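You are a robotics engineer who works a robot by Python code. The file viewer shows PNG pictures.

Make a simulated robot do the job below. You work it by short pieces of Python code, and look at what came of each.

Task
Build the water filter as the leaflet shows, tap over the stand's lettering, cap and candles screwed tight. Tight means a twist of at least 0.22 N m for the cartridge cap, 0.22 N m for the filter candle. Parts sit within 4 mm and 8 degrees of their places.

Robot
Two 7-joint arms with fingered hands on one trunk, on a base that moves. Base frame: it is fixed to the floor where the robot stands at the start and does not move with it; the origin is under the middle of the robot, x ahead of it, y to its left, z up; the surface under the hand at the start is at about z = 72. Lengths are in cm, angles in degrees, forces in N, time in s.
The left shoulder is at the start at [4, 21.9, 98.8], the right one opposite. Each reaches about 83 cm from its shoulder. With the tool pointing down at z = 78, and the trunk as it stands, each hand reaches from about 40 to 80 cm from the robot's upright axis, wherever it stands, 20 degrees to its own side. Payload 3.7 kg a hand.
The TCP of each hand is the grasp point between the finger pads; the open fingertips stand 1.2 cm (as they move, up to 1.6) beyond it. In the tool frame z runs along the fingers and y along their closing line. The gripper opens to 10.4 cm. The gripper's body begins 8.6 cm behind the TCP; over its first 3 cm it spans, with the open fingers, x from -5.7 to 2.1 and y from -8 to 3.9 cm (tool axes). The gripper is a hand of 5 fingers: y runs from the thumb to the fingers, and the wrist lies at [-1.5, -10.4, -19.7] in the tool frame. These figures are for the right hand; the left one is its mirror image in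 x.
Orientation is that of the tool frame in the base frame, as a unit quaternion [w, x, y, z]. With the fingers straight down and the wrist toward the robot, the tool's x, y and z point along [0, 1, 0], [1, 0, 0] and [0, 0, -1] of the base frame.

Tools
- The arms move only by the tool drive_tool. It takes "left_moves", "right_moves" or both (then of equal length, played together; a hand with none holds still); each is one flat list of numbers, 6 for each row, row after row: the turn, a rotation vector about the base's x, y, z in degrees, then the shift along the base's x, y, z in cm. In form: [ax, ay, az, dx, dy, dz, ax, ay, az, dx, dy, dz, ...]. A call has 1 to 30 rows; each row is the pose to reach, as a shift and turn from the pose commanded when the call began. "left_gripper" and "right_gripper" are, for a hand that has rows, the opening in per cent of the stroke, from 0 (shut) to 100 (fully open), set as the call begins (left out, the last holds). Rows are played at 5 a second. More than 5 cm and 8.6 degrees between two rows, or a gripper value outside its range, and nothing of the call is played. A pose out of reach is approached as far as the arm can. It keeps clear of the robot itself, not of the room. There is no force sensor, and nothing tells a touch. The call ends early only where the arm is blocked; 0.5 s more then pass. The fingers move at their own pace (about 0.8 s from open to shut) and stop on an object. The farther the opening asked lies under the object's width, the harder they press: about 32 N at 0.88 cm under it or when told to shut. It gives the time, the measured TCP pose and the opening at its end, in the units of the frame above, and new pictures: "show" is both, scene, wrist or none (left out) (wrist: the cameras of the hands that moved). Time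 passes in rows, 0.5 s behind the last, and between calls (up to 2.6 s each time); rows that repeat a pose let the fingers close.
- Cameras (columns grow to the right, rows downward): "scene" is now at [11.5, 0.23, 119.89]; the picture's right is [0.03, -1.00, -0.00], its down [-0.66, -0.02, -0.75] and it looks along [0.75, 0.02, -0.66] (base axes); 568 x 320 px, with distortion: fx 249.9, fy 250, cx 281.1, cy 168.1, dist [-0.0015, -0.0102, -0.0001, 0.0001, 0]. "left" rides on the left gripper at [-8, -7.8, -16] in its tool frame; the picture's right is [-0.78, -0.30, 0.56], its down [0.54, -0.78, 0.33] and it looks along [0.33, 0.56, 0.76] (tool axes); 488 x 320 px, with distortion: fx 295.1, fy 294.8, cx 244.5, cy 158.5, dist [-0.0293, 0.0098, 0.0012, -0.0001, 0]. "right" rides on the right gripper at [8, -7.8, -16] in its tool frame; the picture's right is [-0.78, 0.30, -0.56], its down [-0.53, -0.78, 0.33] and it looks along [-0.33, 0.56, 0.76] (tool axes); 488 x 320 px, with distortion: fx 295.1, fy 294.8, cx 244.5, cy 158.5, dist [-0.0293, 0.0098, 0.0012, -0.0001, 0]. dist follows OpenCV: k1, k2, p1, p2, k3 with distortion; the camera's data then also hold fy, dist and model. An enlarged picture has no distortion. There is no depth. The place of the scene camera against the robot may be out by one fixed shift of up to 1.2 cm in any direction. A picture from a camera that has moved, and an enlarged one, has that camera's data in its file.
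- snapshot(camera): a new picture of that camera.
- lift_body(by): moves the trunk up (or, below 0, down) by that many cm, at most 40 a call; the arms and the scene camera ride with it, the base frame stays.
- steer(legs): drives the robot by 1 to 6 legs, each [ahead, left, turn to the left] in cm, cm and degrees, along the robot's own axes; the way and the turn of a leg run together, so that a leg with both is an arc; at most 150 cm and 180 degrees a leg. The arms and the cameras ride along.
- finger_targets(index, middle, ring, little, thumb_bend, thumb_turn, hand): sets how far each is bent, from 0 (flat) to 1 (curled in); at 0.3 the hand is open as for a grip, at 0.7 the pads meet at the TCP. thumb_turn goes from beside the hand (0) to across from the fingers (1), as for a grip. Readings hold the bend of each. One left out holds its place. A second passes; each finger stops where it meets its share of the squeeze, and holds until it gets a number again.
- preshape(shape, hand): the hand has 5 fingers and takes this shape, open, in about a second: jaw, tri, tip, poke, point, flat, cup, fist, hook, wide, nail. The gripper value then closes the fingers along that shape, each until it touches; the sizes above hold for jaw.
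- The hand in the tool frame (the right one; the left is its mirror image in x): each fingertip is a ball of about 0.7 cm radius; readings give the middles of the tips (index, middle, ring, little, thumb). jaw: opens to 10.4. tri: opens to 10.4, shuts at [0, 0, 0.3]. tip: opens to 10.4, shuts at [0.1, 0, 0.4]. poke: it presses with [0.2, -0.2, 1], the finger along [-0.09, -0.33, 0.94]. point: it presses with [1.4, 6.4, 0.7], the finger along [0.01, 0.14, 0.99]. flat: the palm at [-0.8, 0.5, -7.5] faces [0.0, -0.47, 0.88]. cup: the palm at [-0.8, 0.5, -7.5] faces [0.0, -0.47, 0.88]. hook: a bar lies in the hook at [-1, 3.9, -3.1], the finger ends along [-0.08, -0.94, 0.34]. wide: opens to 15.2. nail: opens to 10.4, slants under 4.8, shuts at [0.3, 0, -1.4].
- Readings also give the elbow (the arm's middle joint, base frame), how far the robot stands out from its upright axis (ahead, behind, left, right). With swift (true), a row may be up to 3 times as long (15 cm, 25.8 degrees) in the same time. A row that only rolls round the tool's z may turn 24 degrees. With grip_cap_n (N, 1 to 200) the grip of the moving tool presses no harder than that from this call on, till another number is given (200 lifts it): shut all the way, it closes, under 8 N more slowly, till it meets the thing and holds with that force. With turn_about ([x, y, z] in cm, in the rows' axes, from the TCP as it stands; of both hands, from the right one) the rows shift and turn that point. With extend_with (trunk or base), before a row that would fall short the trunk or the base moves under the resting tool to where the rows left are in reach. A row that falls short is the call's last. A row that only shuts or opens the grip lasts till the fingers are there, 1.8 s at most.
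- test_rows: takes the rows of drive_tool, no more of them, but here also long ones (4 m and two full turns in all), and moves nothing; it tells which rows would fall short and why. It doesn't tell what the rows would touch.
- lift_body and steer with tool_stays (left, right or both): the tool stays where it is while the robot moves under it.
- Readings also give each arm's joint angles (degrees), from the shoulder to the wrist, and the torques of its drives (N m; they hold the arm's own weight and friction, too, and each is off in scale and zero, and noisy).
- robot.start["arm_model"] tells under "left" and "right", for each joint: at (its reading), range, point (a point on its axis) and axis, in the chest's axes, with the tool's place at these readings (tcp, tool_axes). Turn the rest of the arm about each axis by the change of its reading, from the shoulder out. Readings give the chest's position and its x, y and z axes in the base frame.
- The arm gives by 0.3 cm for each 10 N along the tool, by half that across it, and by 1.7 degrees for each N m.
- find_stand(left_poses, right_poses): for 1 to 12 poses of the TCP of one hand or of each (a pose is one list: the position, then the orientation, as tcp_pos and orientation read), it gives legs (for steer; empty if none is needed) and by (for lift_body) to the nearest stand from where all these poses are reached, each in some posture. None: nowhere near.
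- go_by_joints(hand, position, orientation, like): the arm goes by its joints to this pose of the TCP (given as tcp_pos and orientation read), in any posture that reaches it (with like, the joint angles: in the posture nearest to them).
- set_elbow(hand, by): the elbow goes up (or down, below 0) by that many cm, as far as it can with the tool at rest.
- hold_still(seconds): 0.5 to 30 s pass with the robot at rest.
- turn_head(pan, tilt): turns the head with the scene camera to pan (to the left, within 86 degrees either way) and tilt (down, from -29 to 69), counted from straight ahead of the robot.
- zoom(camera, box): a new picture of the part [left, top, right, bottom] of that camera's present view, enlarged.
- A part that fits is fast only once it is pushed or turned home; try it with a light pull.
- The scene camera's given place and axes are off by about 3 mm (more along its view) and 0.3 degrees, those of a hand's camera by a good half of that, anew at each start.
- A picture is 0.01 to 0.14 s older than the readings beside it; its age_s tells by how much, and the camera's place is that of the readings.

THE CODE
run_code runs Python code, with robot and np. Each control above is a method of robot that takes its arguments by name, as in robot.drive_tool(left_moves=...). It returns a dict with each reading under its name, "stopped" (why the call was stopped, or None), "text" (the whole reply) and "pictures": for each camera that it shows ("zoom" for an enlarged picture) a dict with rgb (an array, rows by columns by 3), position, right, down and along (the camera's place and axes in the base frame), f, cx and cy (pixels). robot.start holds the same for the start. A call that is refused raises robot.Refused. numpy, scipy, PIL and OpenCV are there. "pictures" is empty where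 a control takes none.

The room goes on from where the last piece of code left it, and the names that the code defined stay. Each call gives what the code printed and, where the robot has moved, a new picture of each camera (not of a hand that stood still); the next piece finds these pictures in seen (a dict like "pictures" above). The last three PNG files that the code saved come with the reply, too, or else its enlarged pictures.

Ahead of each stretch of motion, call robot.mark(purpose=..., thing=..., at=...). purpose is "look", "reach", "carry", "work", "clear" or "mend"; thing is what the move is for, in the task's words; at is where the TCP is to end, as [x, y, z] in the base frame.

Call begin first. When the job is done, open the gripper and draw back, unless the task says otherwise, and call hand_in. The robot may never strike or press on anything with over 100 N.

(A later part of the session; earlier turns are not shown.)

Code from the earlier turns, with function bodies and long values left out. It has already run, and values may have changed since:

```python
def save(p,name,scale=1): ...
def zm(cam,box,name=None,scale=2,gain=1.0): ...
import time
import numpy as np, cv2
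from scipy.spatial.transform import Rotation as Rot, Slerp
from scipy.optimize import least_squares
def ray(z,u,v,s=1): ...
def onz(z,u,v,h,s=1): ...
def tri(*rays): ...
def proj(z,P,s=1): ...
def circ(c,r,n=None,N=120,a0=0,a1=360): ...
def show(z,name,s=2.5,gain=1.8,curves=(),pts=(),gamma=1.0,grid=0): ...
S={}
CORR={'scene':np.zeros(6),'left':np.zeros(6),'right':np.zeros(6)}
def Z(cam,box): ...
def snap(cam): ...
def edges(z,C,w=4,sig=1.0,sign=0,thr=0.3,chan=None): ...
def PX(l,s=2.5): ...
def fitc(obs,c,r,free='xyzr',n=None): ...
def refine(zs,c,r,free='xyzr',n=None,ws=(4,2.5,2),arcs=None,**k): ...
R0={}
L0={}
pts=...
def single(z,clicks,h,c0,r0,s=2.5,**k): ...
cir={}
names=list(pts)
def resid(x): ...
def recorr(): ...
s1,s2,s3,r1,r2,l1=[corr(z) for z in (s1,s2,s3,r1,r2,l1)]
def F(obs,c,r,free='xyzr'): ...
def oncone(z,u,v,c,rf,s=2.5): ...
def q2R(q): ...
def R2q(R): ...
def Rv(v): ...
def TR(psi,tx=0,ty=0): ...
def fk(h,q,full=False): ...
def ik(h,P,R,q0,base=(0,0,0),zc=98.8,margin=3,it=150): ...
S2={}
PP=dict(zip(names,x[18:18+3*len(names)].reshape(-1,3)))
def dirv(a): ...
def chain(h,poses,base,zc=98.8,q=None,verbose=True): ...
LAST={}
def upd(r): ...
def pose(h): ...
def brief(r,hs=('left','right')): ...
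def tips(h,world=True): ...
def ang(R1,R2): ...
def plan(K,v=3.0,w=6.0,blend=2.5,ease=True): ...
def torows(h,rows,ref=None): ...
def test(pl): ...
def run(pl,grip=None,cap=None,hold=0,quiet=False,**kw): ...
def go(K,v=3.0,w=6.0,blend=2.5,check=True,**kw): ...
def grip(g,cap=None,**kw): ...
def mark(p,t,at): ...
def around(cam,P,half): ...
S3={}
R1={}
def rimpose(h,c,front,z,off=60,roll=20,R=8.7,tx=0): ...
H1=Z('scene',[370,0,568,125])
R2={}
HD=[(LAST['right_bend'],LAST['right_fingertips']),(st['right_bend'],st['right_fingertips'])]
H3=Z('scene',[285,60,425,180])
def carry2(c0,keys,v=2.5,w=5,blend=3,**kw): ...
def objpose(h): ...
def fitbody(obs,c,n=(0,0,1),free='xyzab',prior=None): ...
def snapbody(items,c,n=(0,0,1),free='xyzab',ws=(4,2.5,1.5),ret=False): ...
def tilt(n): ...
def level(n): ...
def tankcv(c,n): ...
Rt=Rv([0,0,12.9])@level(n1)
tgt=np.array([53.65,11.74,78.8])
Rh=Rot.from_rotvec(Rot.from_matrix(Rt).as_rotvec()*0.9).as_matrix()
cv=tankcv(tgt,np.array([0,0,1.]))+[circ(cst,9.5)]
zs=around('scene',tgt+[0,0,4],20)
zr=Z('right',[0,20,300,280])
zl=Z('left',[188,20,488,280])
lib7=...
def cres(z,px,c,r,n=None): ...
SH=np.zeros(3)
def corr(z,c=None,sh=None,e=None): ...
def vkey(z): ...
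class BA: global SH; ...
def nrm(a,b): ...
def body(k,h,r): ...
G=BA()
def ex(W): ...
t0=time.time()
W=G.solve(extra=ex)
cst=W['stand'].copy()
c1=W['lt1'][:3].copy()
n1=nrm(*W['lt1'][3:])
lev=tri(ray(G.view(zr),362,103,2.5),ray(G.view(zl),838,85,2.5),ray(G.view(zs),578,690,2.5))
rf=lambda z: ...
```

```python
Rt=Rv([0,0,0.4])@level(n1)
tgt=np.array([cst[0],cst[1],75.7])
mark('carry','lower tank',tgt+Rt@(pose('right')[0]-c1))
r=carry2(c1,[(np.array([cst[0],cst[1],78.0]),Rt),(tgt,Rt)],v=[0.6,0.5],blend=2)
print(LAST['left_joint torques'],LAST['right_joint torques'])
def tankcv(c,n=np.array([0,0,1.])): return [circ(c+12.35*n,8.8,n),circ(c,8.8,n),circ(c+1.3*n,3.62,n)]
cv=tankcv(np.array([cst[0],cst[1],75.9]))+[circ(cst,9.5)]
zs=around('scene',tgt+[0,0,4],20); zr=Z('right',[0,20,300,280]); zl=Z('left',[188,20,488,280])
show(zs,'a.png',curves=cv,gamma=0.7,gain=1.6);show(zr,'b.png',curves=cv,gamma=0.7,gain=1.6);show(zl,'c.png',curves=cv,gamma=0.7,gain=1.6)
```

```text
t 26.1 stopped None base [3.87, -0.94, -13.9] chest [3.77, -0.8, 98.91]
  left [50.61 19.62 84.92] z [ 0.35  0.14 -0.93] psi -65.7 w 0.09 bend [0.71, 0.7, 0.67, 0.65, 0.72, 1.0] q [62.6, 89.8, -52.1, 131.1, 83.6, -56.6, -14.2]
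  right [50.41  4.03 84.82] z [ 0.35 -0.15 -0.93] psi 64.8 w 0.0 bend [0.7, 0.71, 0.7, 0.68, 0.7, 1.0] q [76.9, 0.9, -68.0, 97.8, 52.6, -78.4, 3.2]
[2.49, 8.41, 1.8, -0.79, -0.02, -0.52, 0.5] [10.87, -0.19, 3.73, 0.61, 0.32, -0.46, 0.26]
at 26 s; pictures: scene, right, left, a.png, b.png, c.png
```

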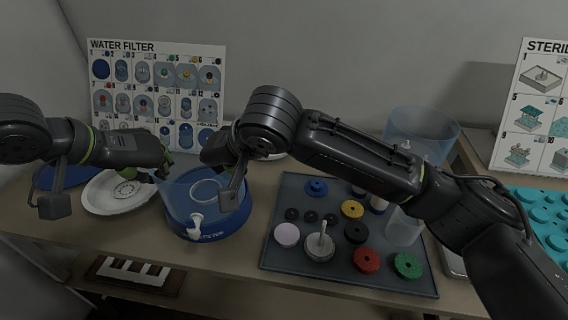

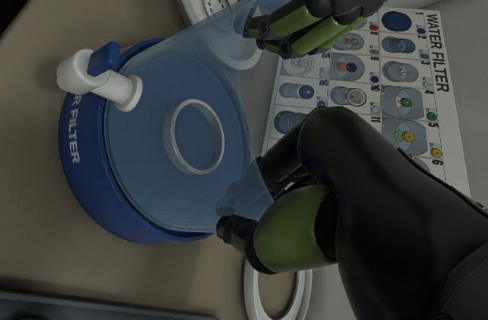

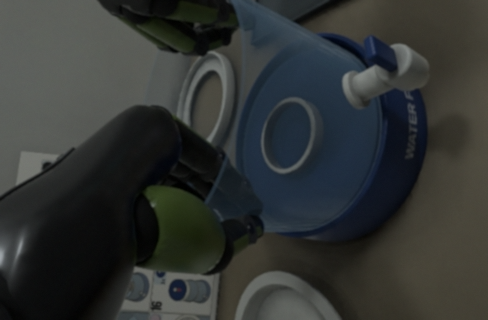

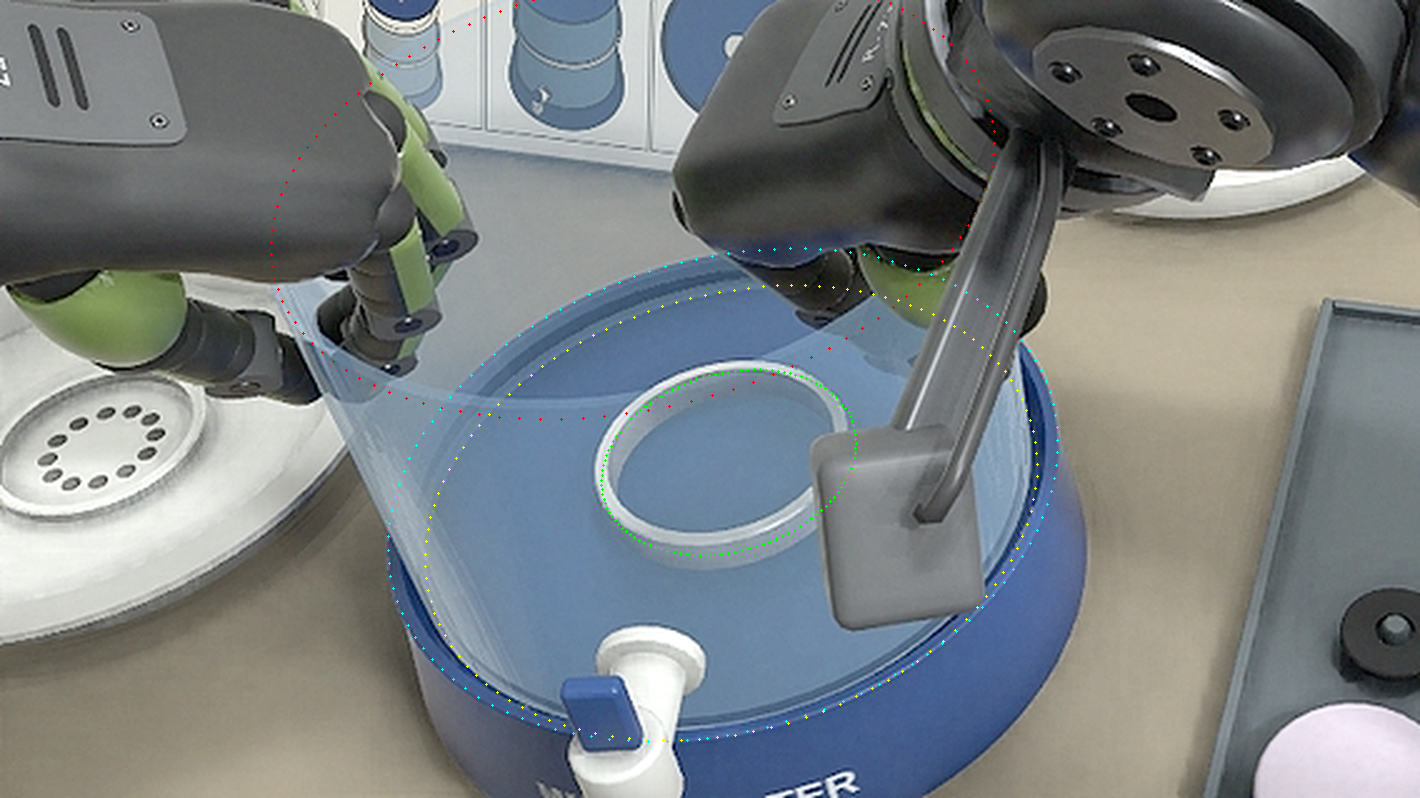

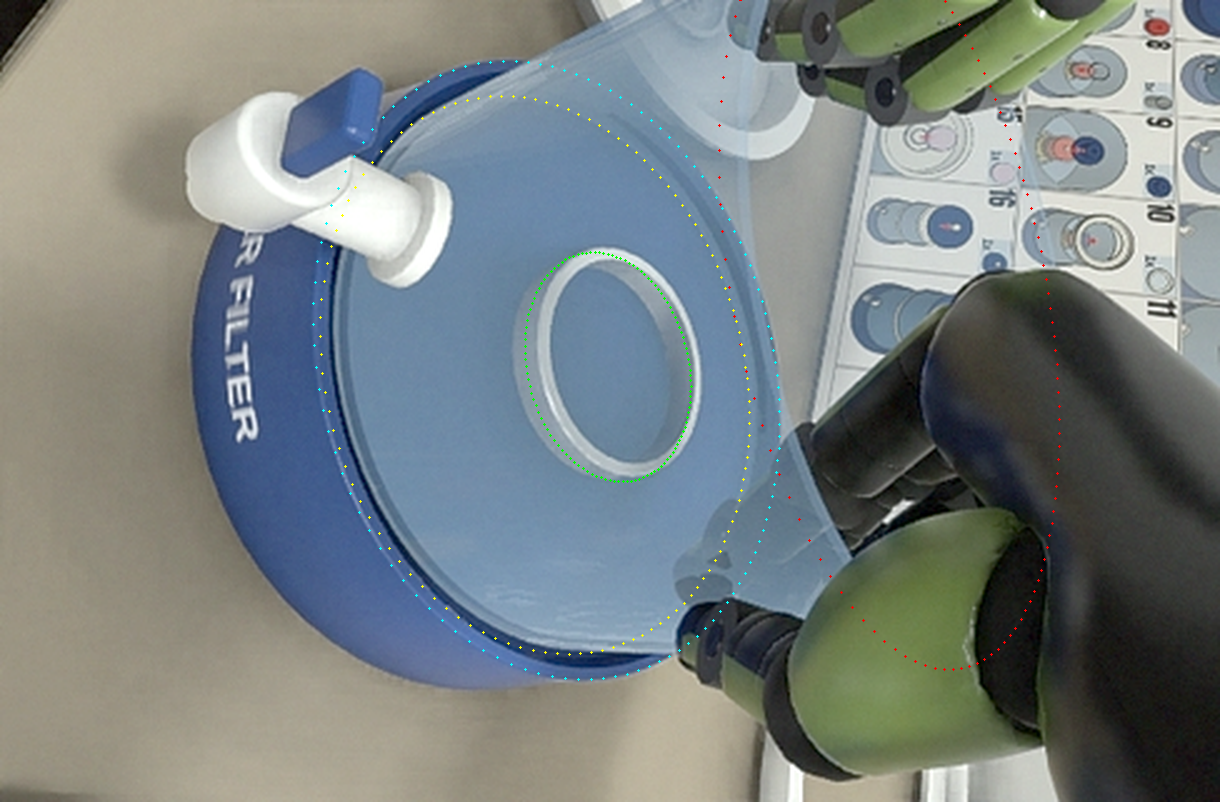

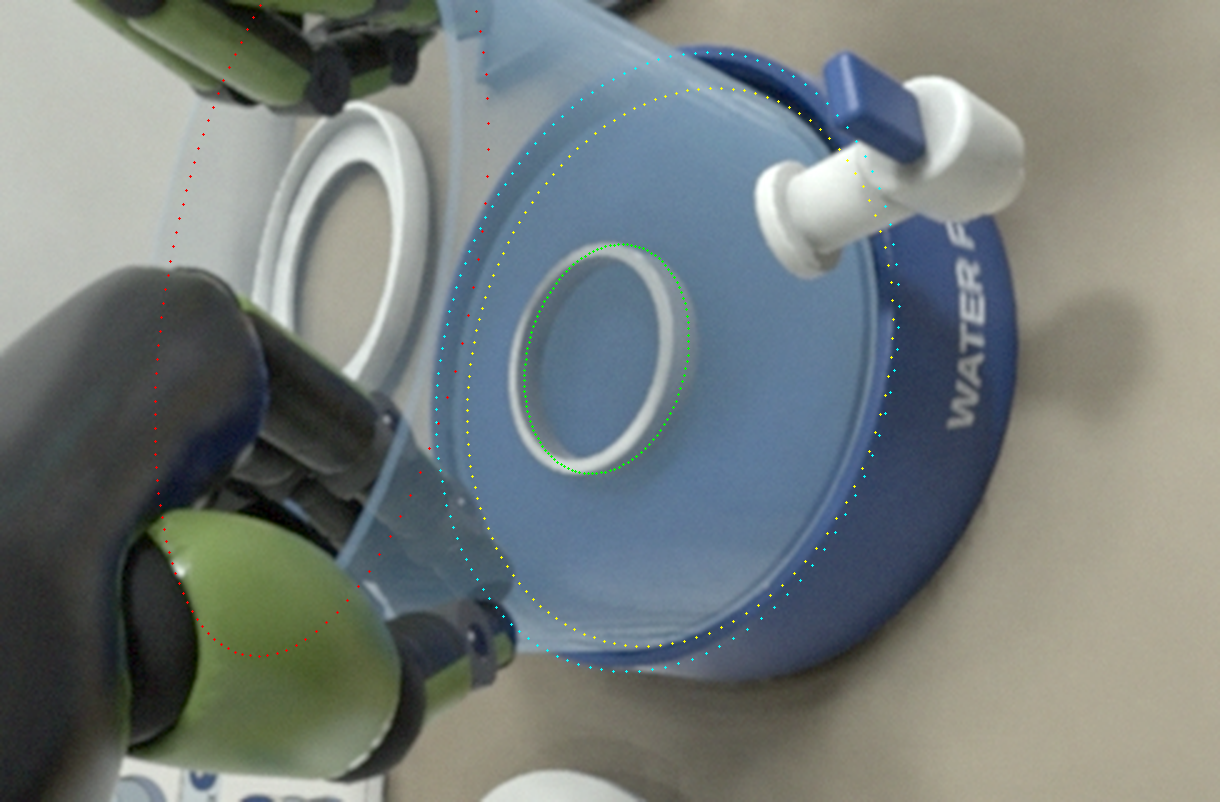

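```python
G.var('lt2',[53.86,11.6,76.3,0,0])
G.ci(zs,[(594,470),(640,395),(745,360),(820,382),(620,528),(700,546),(790,520)],body('lt2','th','tr'),name='ring2')
G.ci(zs,[(278,305),(330,362),(450,405),(560,409),(680,386),(800,340)],body('lt2','tH','tR'),name='rim2')
G.ci(zs,[(386,560),(410,645),(480,712),(800,722),(950,642),(1058,450),(700,257),(560,318)],body('stand',0,'st_r'),name='stand2')
G.ci(zs,[(1087,560),(1050,690),(960,785),(440,750)],body('stand','st_hb','st_rb'),name='standb2')
G.ci(zr,[(338,320),(354,440),(403,545),(483,622),(580,652)],body('lt2',0,'tR'),name='b2')
G.ci(zr,[(538,330),(562,268),(603,246),(668,285),(703,380),(678,457),(632,477),(568,425)],body('lt2','th','tr'),name='ring2')
G.ci(zr,[(738,60),(735,180),(750,300),(785,440),(830,540)],body('lt2','tH','tR'),name='rim2')
G.ci(zr,[(316,330),(335,465),(390,580),(480,660),(580,681),(430,80)],body('stand',0,'st_r'),name='stand2')
G.ci(zr,[(215,235),(191,360),(220,510),(310,630),(460,688)],body('stand','st_hb','st_rb'),name='standb2')
G.ci(zl,[(509,380),(540,285),(610,242),(660,275),(675,350),(645,435),(580,474),(530,445)],body('lt2','th','tr'),name='ring2')
G.ci(zl,[(460,60),(465,180),(452,310),(410,440),(355,555)],body('lt2','tH','tR'),name='rim2')
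G.ci(zl,[(895,310),(878,440),(825,555),(740,640),(710,45),(790,70),(432,400)],body('stand',0,'st_r'),name='stand2')
G.ci(zl,[(1000,230),(1019,340),(985,510),(890,630),(740,682)],body('stand','st_hb','st_rb'),name='standb2')
G.var('st_hf',-0.8);G.var('st_rf',8.9,0.05)
G.ci(S['st'],[(333,400),(450,205),(600,128),(740,107),(900,140),(1000,225)],body('stand','st_hf','st_rf'),name='stf')
G.ci(S2['st'],[(378,410),(470,220),(620,132),(790,103),(950,138),(1050,215)],body('stand','st_hf','st_rf'),name='stf')
W=G.solve(extra=ex,verbose=False)
for k in('stand','lt0','lt1','lt2','st_hf','st_rf','mscene','mleft','mright','sh'):print(k,W[k])
print(sorted(G.res,key=lambda a:-a[2])[:6])
```

```text
stand [53.86 11.6  76.89]
lt0 [ 73.96 -24.48  72.06]
lt1 [53.55 11.71 78.95 -0.48  0.71]
lt2 [54.02 11.72 76.38 -0.52  0.13]
st_hf [-0.83]
st_rf [8.87]
mscene [ 0.26  0.23 -0.13  0.24  0.1  -0.15]
mleft [ 0.11 -0.1   0.19  0.05  0.11  0.01]
mright [ 0.22 -0.03  0.08  0.06 -0.05  0.08]
sh [-0.13 -0.35 -0.06]
[('scene', 'standb2', 1.969109774593466), ('scene', 'stf', 1.8546827486519837), ('right', 'stand2', 1.8250840290573358), ('left', 'rim', 1.750436227144747), ('scene', 'b', 1.7407567831094384), ('scene', 'standb', 1.7179730364790746)]
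at 26 s; pictures: none, as the robot has not moved
```

```python
mark('work','lower tank',pose('right')[0]+[-.18,-.13,-.3])
rows=[0,0,0,-.09,-.07,0.05, 0,0,0,-.18,-.13,0.05, 0,0,0,-.18,-.13,-0.1]
r=upd(robot.drive_tool(left_moves=rows,right_moves=rows));brief(r)
print(LAST['left_joint torques'],LAST['right_joint torques'])
cst=W['stand'].copy()
cv=tankcv(np.array([cst[0],cst[1],76.06]))+[circ(cst,9.5)]
zs=around('scene',tgt+[0,0,4],20); zr=Z('right',[0,20,300,280]); zl=Z('left',[188,20,488,280])
show(zs,'a.png',curves=cv,gamma=0.7,gain=1.6);show(zr,'b.png',curves=cv,gamma=0.7,gain=1.6);show(zl,'c.png',curves=cv,gamma=0.7,gain=1.6)
```

```text
t 26.9 stopped None base [3.88, -0.93, -13.9] chest [3.82, -0.77, 98.91]
  left [50.61 19.59 84.91] z [ 0.35  0.14 -0.93] psi -65.6 w 0.09 bend [0.71, 0.7, 0.67, 0.65, 0.72, 1.0] q [62.6, 89.8, -52.1, 131.4, 83.2, -56.6, -13.7]
  right [50.41  3.94 84.92] z [ 0.35 -0.15 -0.93] psi 64.8 w 0.0 bend [0.69, 0.71, 0.69, 0.68, 0.7, 1.0] q [76.8, 1.2, -68.0, 98.3, 52.5, -78.5, 3.4]
[1.45, 6.64, 0.97, -0.34, 0.15, -0.6, 0.64] [9.61, 0.73, 2.69, 0.82, 0.53, -0.98, 0.34]
at 27 s; pictures: scene, a.png, b.png, c.png
```

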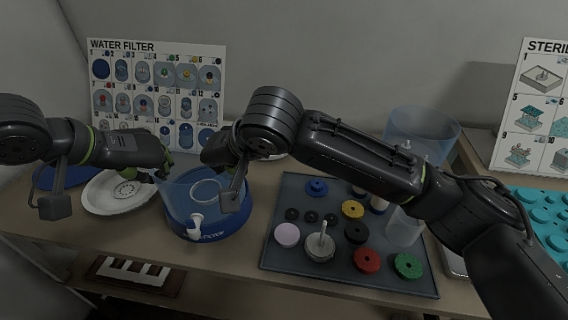

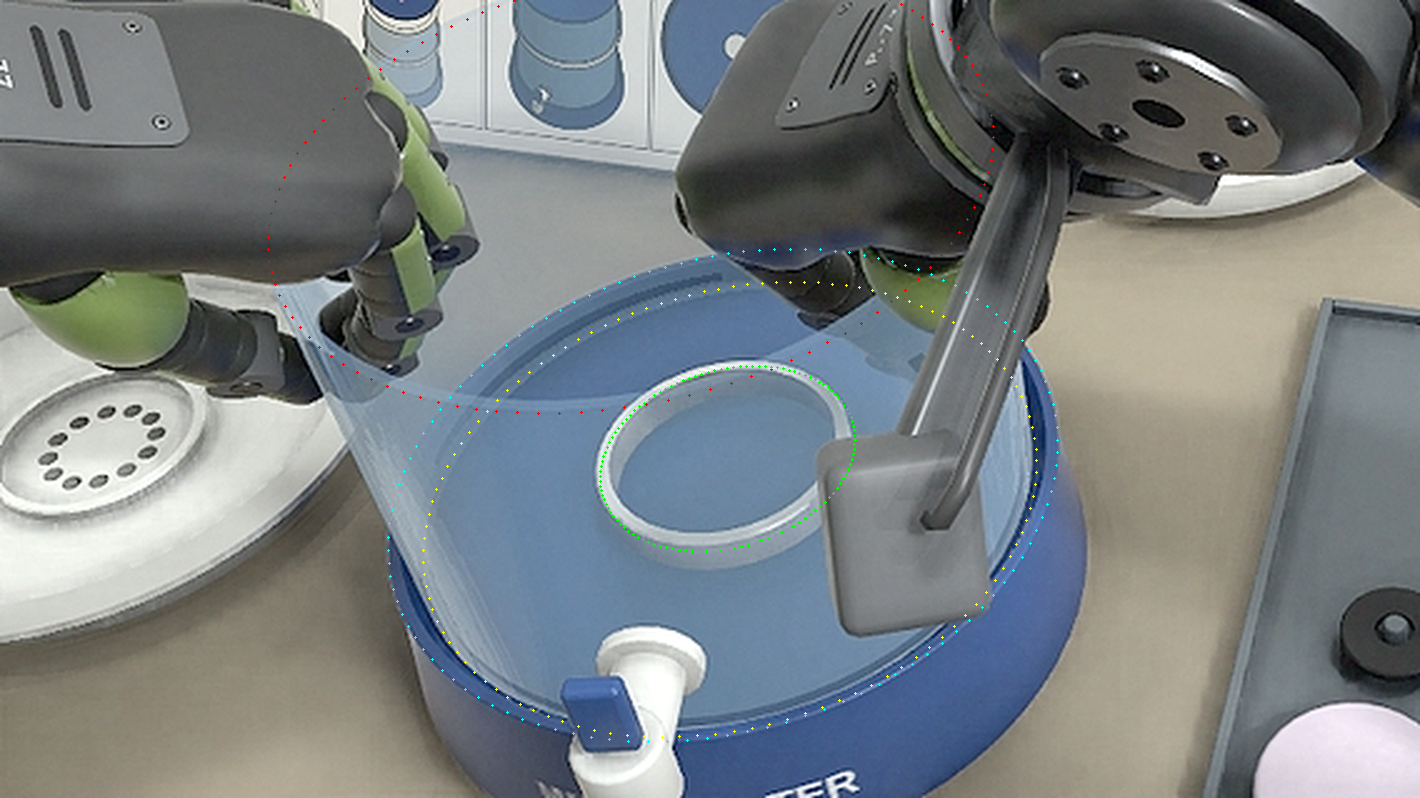

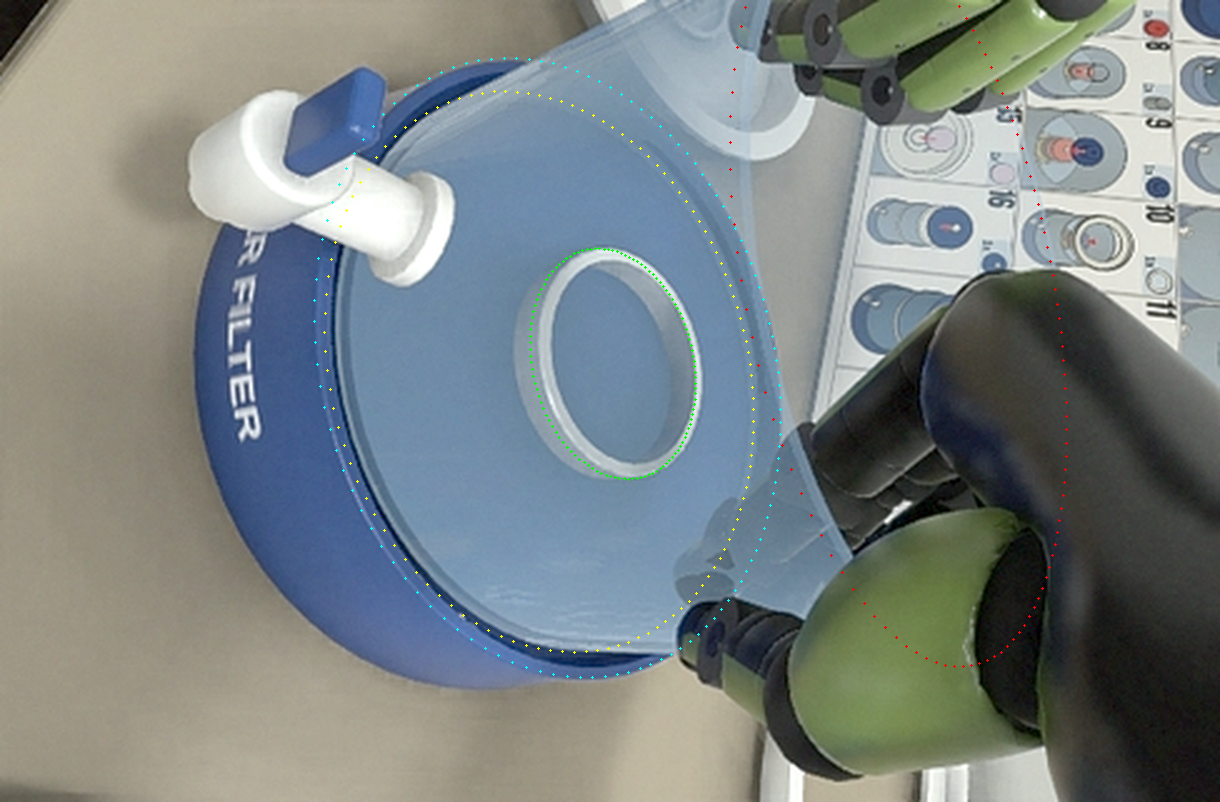

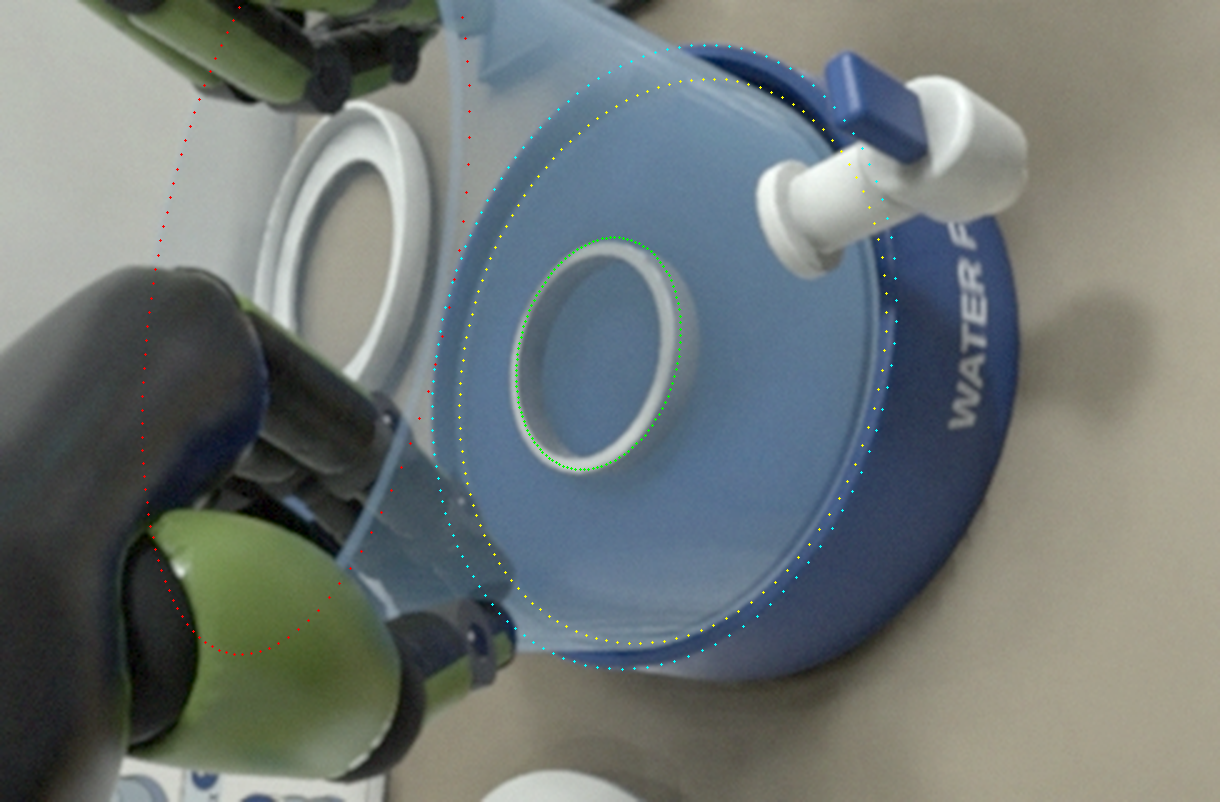

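```python
mark('clear','lower tank',pose('right')[0])
rows=[0,0,0,0.1,0.05,0.35, 0,0,0,0.15,0.1,0.6]
r=upd(robot.drive_tool(left_moves=rows,right_moves=rows));brief(r)
print(LAST['left_joint torques'],LAST['right_joint torques'])
grip({'left':42,'right':42})
print(LAST['left_joint torques'],LAST['right_joint torques'])
HD.append((LAST['right_bend'],LAST['right_fingertips']))
zs=around('scene',tgt+[0,0,4],20); zr=Z('right',[0,20,300,280]); zl=Z('left',[188,20,488,280])
show(zs,'a.png',curves=cv,gamma=0.7,gain=1.6);show(zr,'b.png',curves=cv,gamma=0.7,gain=1.6);show(zl,'c.png',curves=cv,gamma=0.7,gain=1.6)
```

```text
t 27.5 stopped None base [3.87, -0.94, -13.9] chest [3.97, -0.75, 98.92]
  left [50.61 19.61 84.97] z [ 0.35  0.14 -0.93] psi -65.7 w 0.09 bend [0.71, 0.7, 0.67, 0.65, 0.72, 1.0] q [62.8, 89.5, -51.8, 131.1, 83.9, -57.4, -14.1]
  right [50.46  3.95 84.97] z [ 0.34 -0.15 -0.93] psi 64.9 w 0.0 bend [0.69, 0.71, 0.7, 0.68, 0.7, 1.0] q [77.1, 0.9, -67.8, 97.7, 53.3, -78.7, 2.9]
[4.51, 9.23, 3.25, -1.12, -0.04, 0.08, 0.4] [14.04, -0.2, 6.29, 0.2, -0.54, -0.04, 0.17]
t 29.5 stopped None base [3.87, -0.93, -13.9] chest [4.08, -0.73, 98.96]
  left [50.71 19.53 84.74] z [ 0.34  0.14 -0.93] psi -65.3 w 4.39 bend [0.53, 0.54, 0.53, 0.53, 0.53, 1.0] q [62.6, 89.3, -52.0, 131.1, 83.3, -57.3, -13.2]
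  right [50.68  3.78 84.68] z [ 0.34 -0.15 -0.93] psi 64.8 w 4.38 bend [0.53, 0.53, 0.53, 0.53, 0.53, 1.0] q [76.9, 1.2, -67.8, 97.8, 53.1, -78.7, 3.1]
[5.35, 6.75, 4.04, -0.45, -0.22, 0.92, 0.13] [14.54, -2.02, 6.78, 1.52, -0.36, 0.74, 0.01]
at 30 s; pictures: scene, right, left, a.png, b.png, c.png
```

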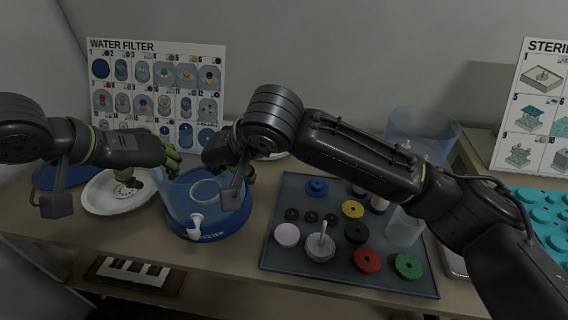

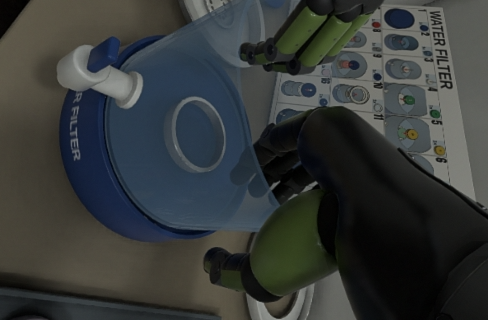

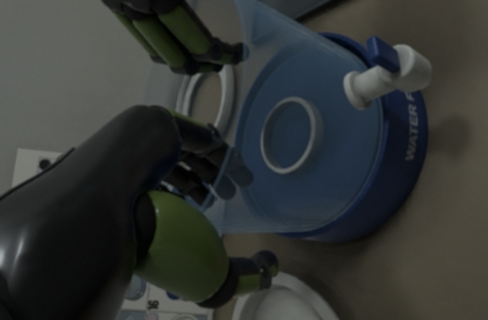

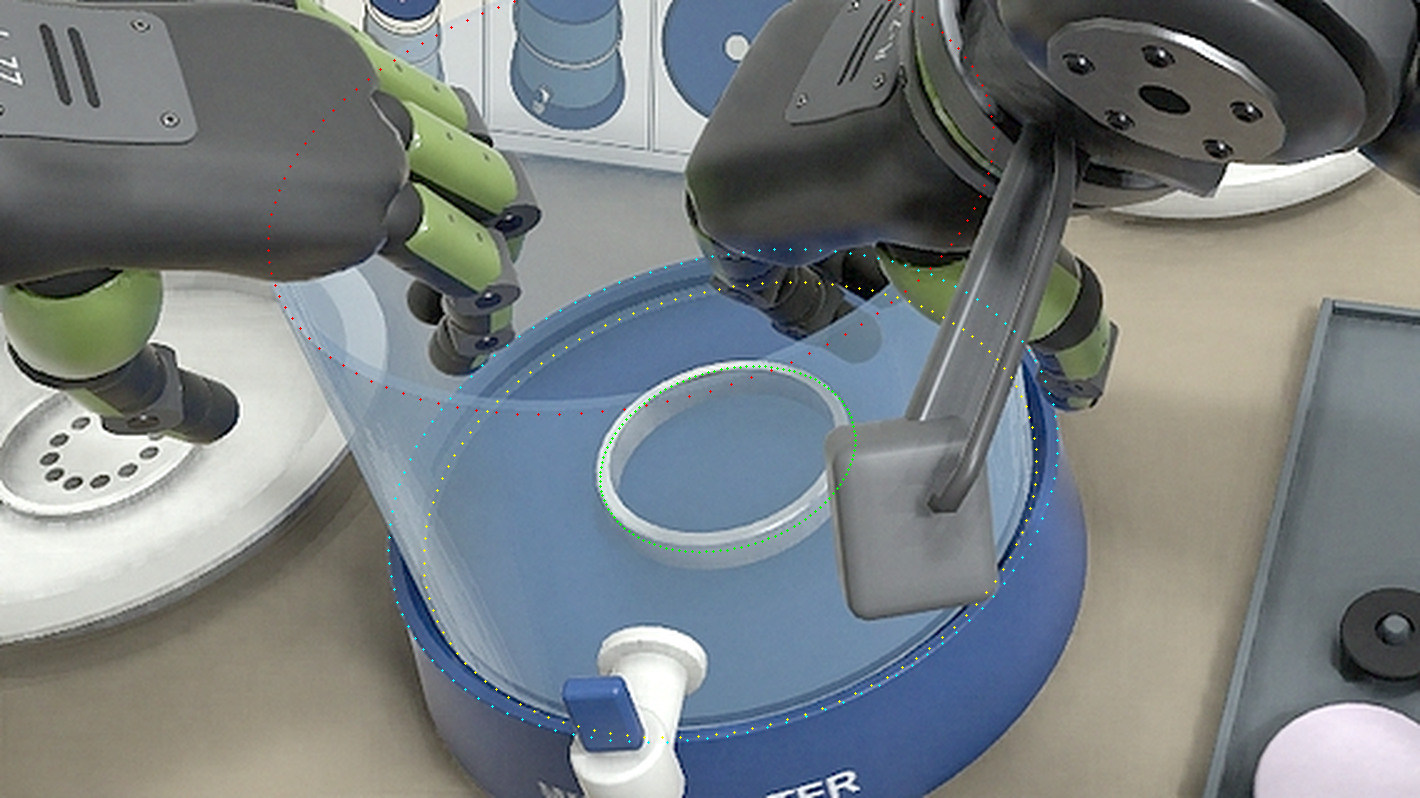

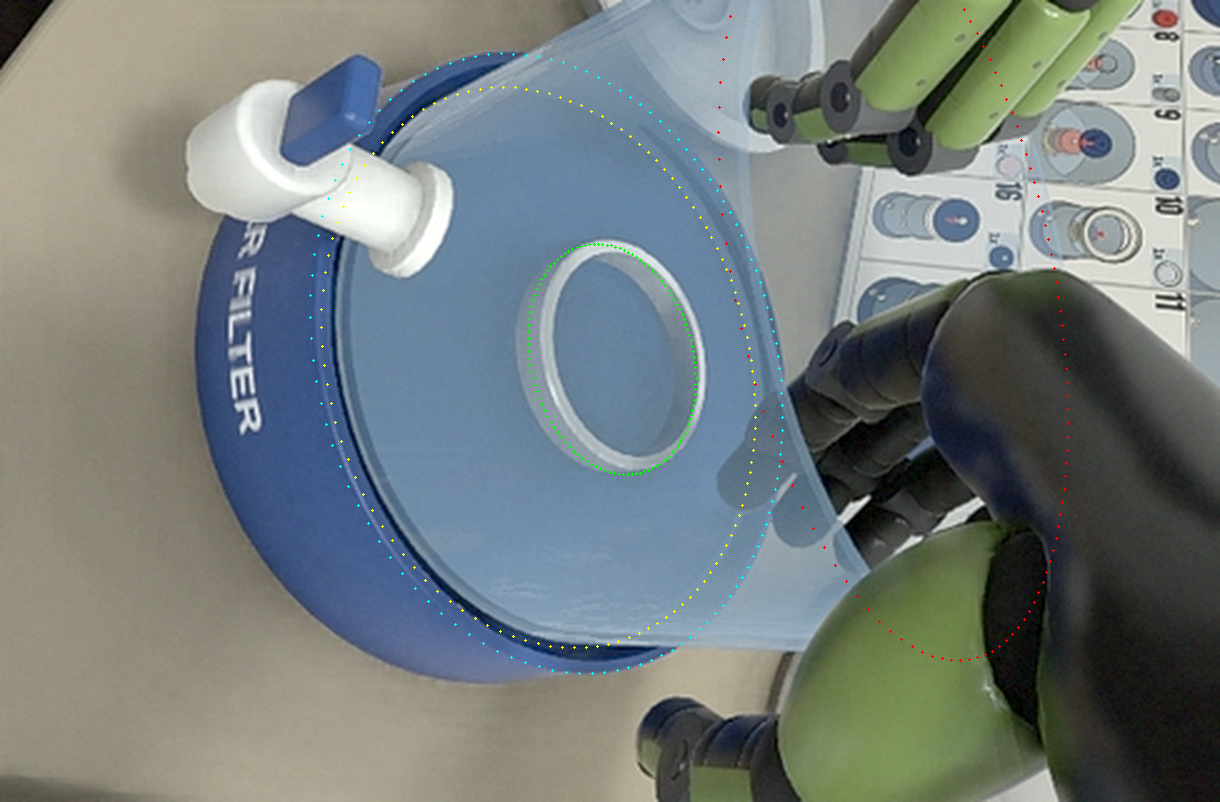

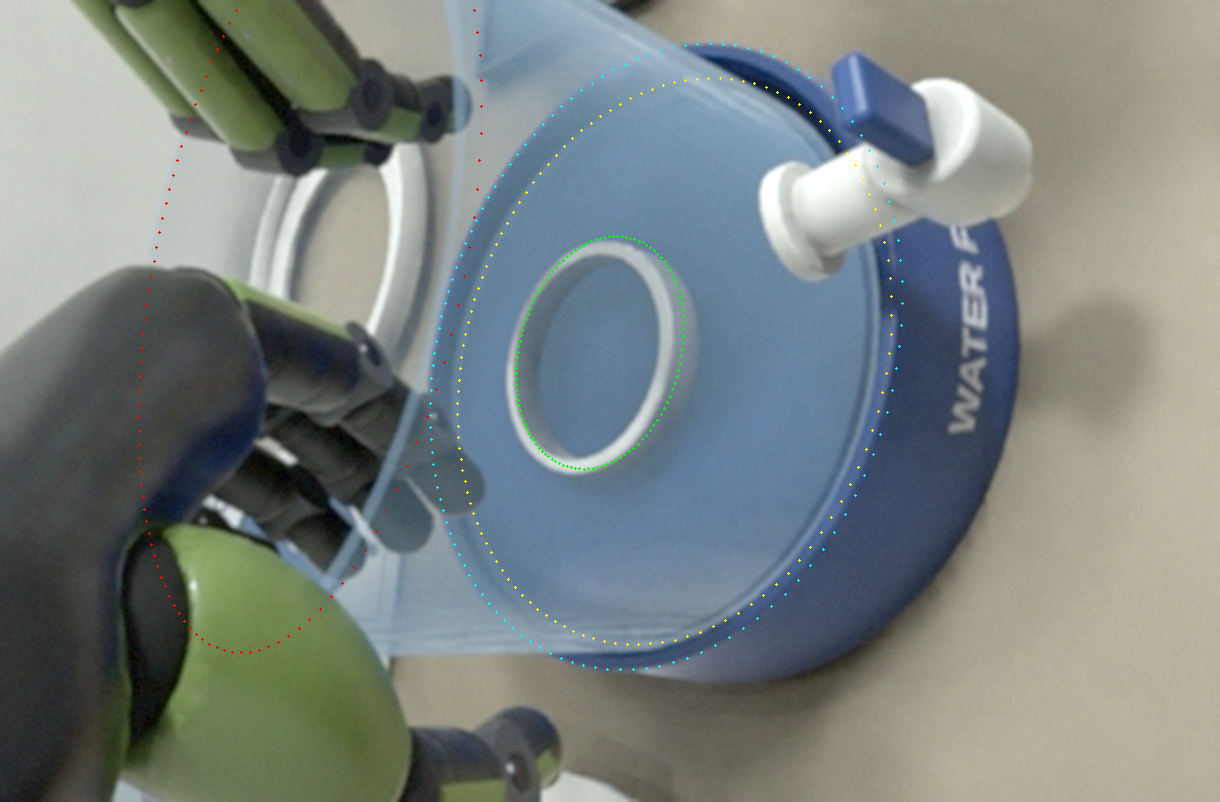

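```python
ct=np.array([53.95,11.68,0])
for psi in (35,50,65,80):
    pl=plan({'right':[(np.array([50,4,94]),TR(60)),(ct+[0,0,96],TR(psi)),(ct+[0,0,79.5],TR(psi))]})
    print(psi,test(pl).split('\n')[0][:400])
for psi in (30,60,90,120):
    pl=plan({'right':[(np.array([50,4,94]),TR(60)),(np.array([35.2,-28.4,88]),TR(psi)),(np.array([35.2,-28.4,74]),TR(psi))]})
    print('green',psi,test(pl).split('\n')[0][:400])
for b,t in HD: print(b,t)
show(Z('scene',[60,110,200,200]),'a.png',gamma=0.6,gain=1.6)
```

```text
35 every row is in reach
50 every row is in reach
65 every row is in reach
80 every row is in reach
green 30 every row is in reach
green 60 every row is in reach
green 90 every row is in reach
green 120 every row is in reach
[0.51, 0.51, 0.51, 0.51, 0.52, 1.0] [[0.62, 3.23, 0.4], [-1.06, 3.19, 0.23], [-2.63, 3.34, 0.07], [-4.33, 3.36, -1.24], [0.05, -3.29, 0.33]]
[0.3, 0.3, 0.3, 0.3, 0.3, 0.97] [[0.6, 5.81, 0.33], [-1.13, 5.76, 0.37], [-2.84, 5.93, 0.01], [-4.39, 5.71, -1.88], [-0.07, -5.97, 0.16]]
[0.69, 0.71, 0.68, 0.66, 0.69, 1.0] [[0.56, 0.35, 0.4], [-1.17, 0.63, 0.26], [-2.81, 0.99, 0.0], [-4.31, 1.34, -1.24], [0.02, -0.83, 0.22]]
[0.53, 0.53, 0.53, 0.53, 0.53, 1.0] [[0.61, 2.87, 0.42], [-1.15, 2.87, 0.42], [-2.73, 2.91, 0.04], [-4.21, 3.21, -1.2], [0.02, -2.97, 0.29]]
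at 30 s; pictures: scene, a.png
```

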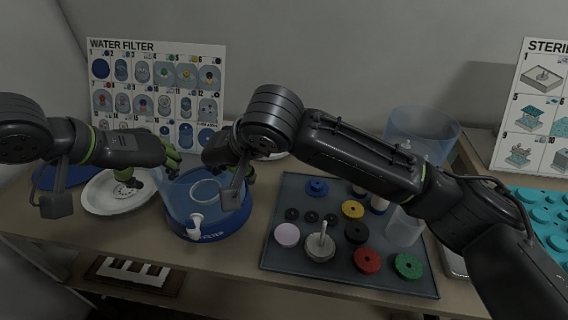

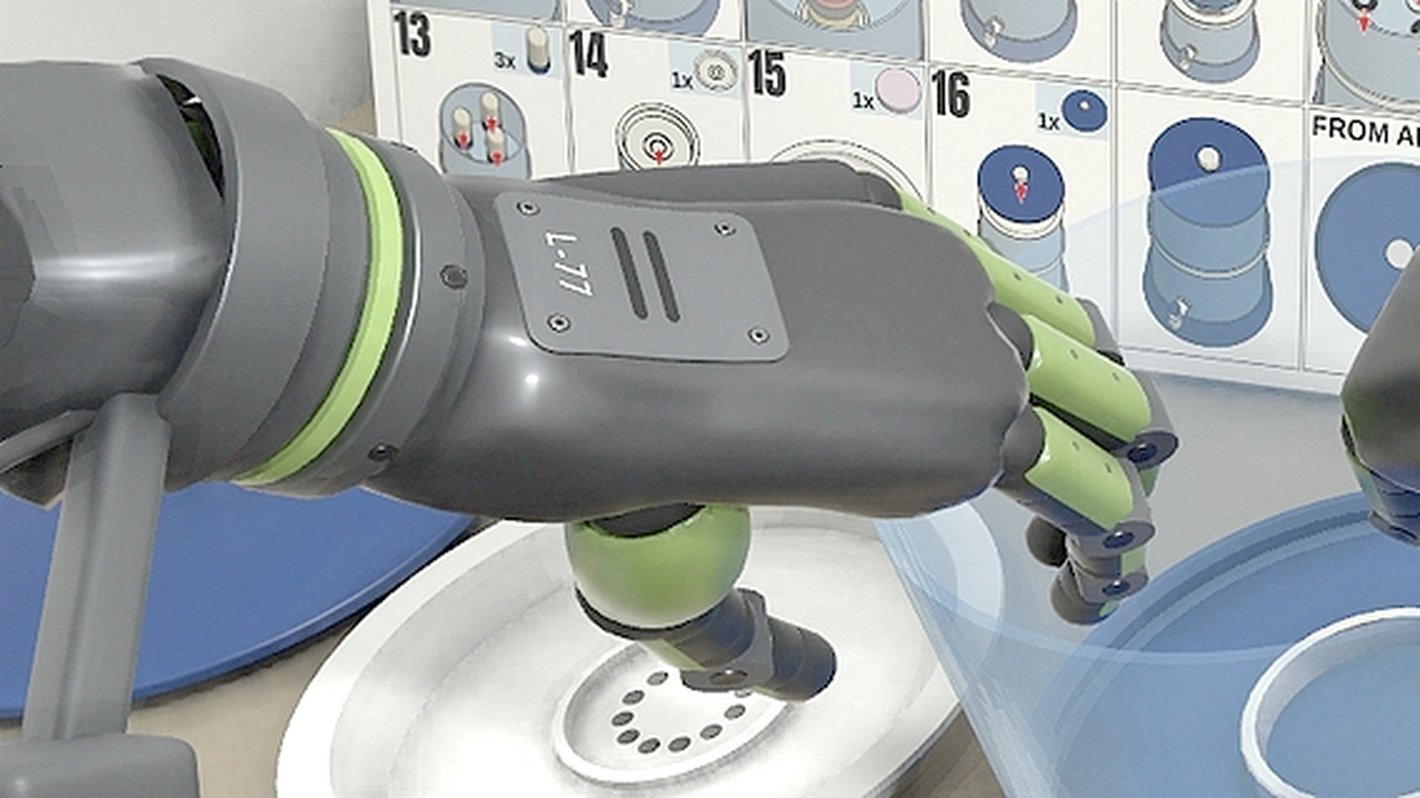

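```python
def totool(z,h,u,v,xpl,s=2.5):
    P=np.array(z['st'][h+'_tcp_pos']);R=q2R(z['st'][h+'_orientation']);o,d=ray(z,u,v,s);o=R.T@(o-P);d=R.T@d
    return o+d*(xpl-o[0])/d[0]
H1c=corr(H1)
Pc=np.array(H1['st']['right_tcp_pos']);Rc=q2R(H1['st']['right_orientation']);print('view dir in tool',Rc.T@(Pc-H1c['position'])/np.linalg.norm(Pc-H1c['position']))
for nm,(u,v),xp in [('iMCP',(312,385),1.0),('iPIP',(235,508),1.4),('iDIP',(200,565),1.3),('itip',(188,588),.6),('mPIP',(215,447),-.3),('mDIP',(192,523),-.4),('knuckle',(318,342),0),('back1',(430,265),-1.5),('back2',(660,168),-1.5),('palm1',(380,428),1.5),('palm2',(480,398),1.5),('thbase',(550,380),1),('thL',(472,450),0),('thR',(605,450),0),('thMCP',(552,555),.5),('thIP',(540,667),1),('thtip',(550,722),0),('heel1',(620,386),0),('heel2',(700,372),0),('heel3',(750,345),0),('fl1',(730,90),-1.5),('fl2',(880,295),-1.5)]:
    print(nm,totool(H1c,'right',u,v,xp))
show(H3,'a.png',gamma=0.7,gain=1.6,pts=[np.array(H3['st']['right_tcp_pos'])+q2R(H3['st']['right_orientation'])@np.array(p) for p in [(0,0,0),(8,-7.8,-16),(-1.5,-10.4,-19.7),(0,-8,-11.6),(0,-5.2,-12.9),(-5.7,0,-8.6)]])
```

```text
view dir in tool [-0.76  0.31  0.57]
iMCP [ 1.    3.18 -7.75]
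iPIP [ 1.4   4.47 -3.58]
iDIP [ 1.3   5.3  -1.16]
itip [0.6  5.95 0.36]
mPIP [-0.3   6.5  -4.16]
mDIP [-0.4   6.83 -1.27]
knuckle [-0.    3.81 -8.41]
back1 [ -1.5    1.96 -10.41]
back2 [ -1.5   -2.76 -13.76]
palm1 [ 1.5   0.71 -7.45]
palm2 [ 1.5  -1.62 -9.01]
thbase [ 1.   -2.95 -9.66]
thL [ 0.   -1.28 -6.73]
thR [ 0.   -4.49 -7.77]
thMCP [ 0.5  -4.41 -4.89]
thIP [ 1.   -5.39 -1.91]
thtip [ 0.   -5.95  0.4 ]
heel1 [ 0.   -4.24 -9.43]
heel2 [  0.    -5.82 -10.24]
heel3 [  0.    -6.58 -11.11]
fl1 [ -1.5   -3.57 -15.56]
fl2 [ -1.5   -8.22 -12.07]
at 30 s; pictures: a.png
```

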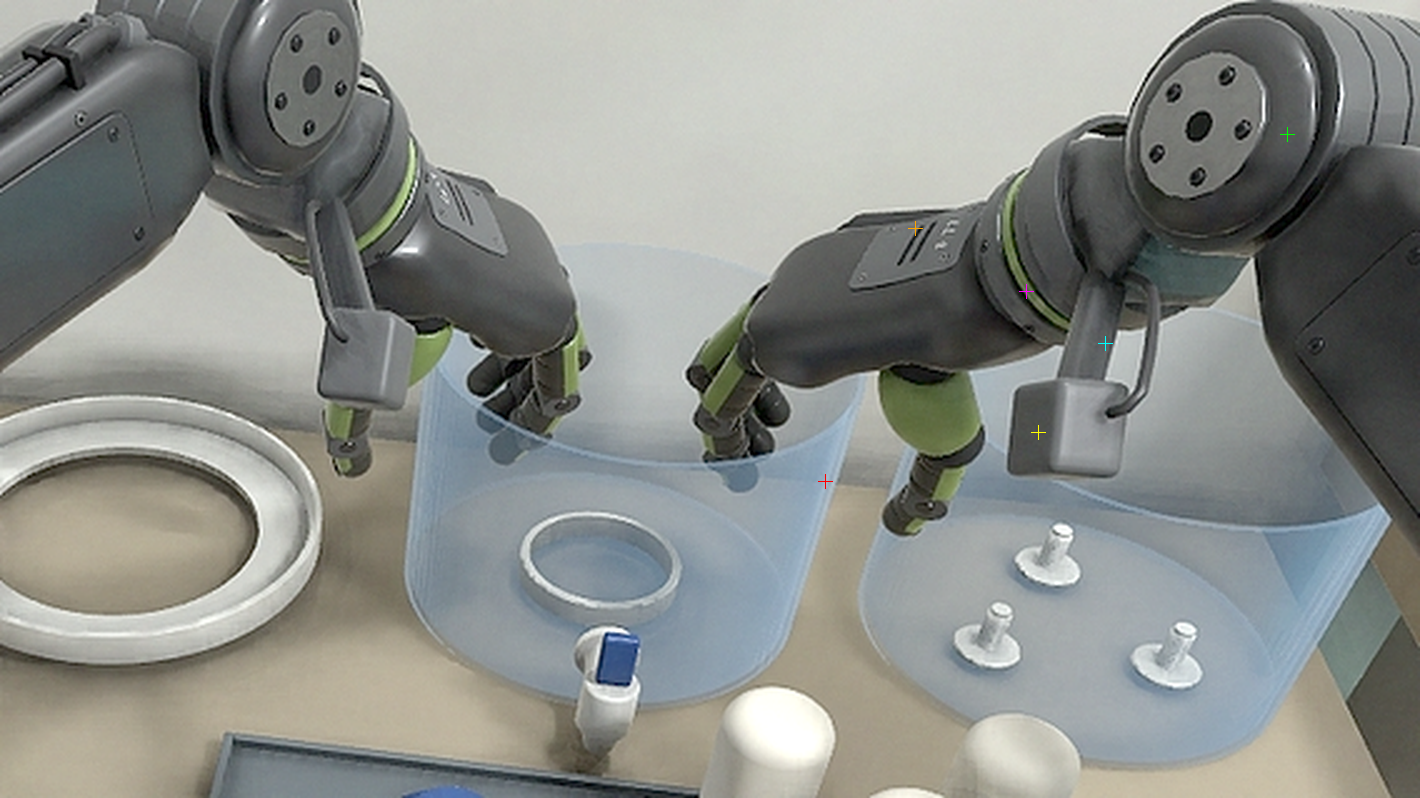

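```python
PL,RL=pose('left');PR,RR=pose('right')
stem0=np.array([40.66,-12.38,0]);Rg=TR(55)
Pg=stem0-Rg@np.array([-0.25,0.2,0])
K={'left':[(PL+[-1,0,7.5],RL),(np.array([54,27,93.]),TR(-82,0,8)),(np.array([58,30,92.]),TR(-90))],
   'right':[(PR+[-1,0,7.5],RR),(np.array([43,-8,91.]),TR(57,0,-5)),(Pg+[0,0,85.5],Rg)]}
mark('reach','cartridge base',Pg+[0,0,78.5])
r=go(K,v=[2.5,3,2.5])
zr=around('right',stem0+[0,0,77],9); zs=around('scene',stem0+[0,0,78],9); zl=around('left',ct+[0,0,80],14)
cvb=[circ(stem0+[0,0,74.2],2.72),circ(stem0+[0,0,73.8],3.12),circ(stem0+[0,0,81.95],.3)]
show(zr,'a.png',curves=cvb,gain=1.4);show(zs,'b.png',curves=cvb,gain=1.4);show(zl,'c.png',curves=tankcv(ct+[0,0,76.35])+[circ(cst,9.5)],gamma=.7,gain=1.6)
```

```text
t 32.6 stopped None base [3.87, -0.93, -13.9] chest [4.11, -0.88, 98.91]
  left [58.   29.93 92.07] z [-0.01 -0.   -1.  ] psi -89.9 w 4.39 bend [0.53, 0.53, 0.53, 0.53, 0.53, 1.0] q [80.4, 65.9, -47.3, 69.5, 110.7, -107.3, -62.6]
  right [ 40.27 -12.6   85.63] z [-0. -0. -1.] psi 55.0 w 4.37 bend [0.53, 0.53, 0.53, 0.53, 0.53, 1.0] q [65.3, 29.2, -47.1, 121.1, 77.1, -89.9, 10.5]
at 33 s; pictures: scene, right, left, a.png, b.png, c.png
```

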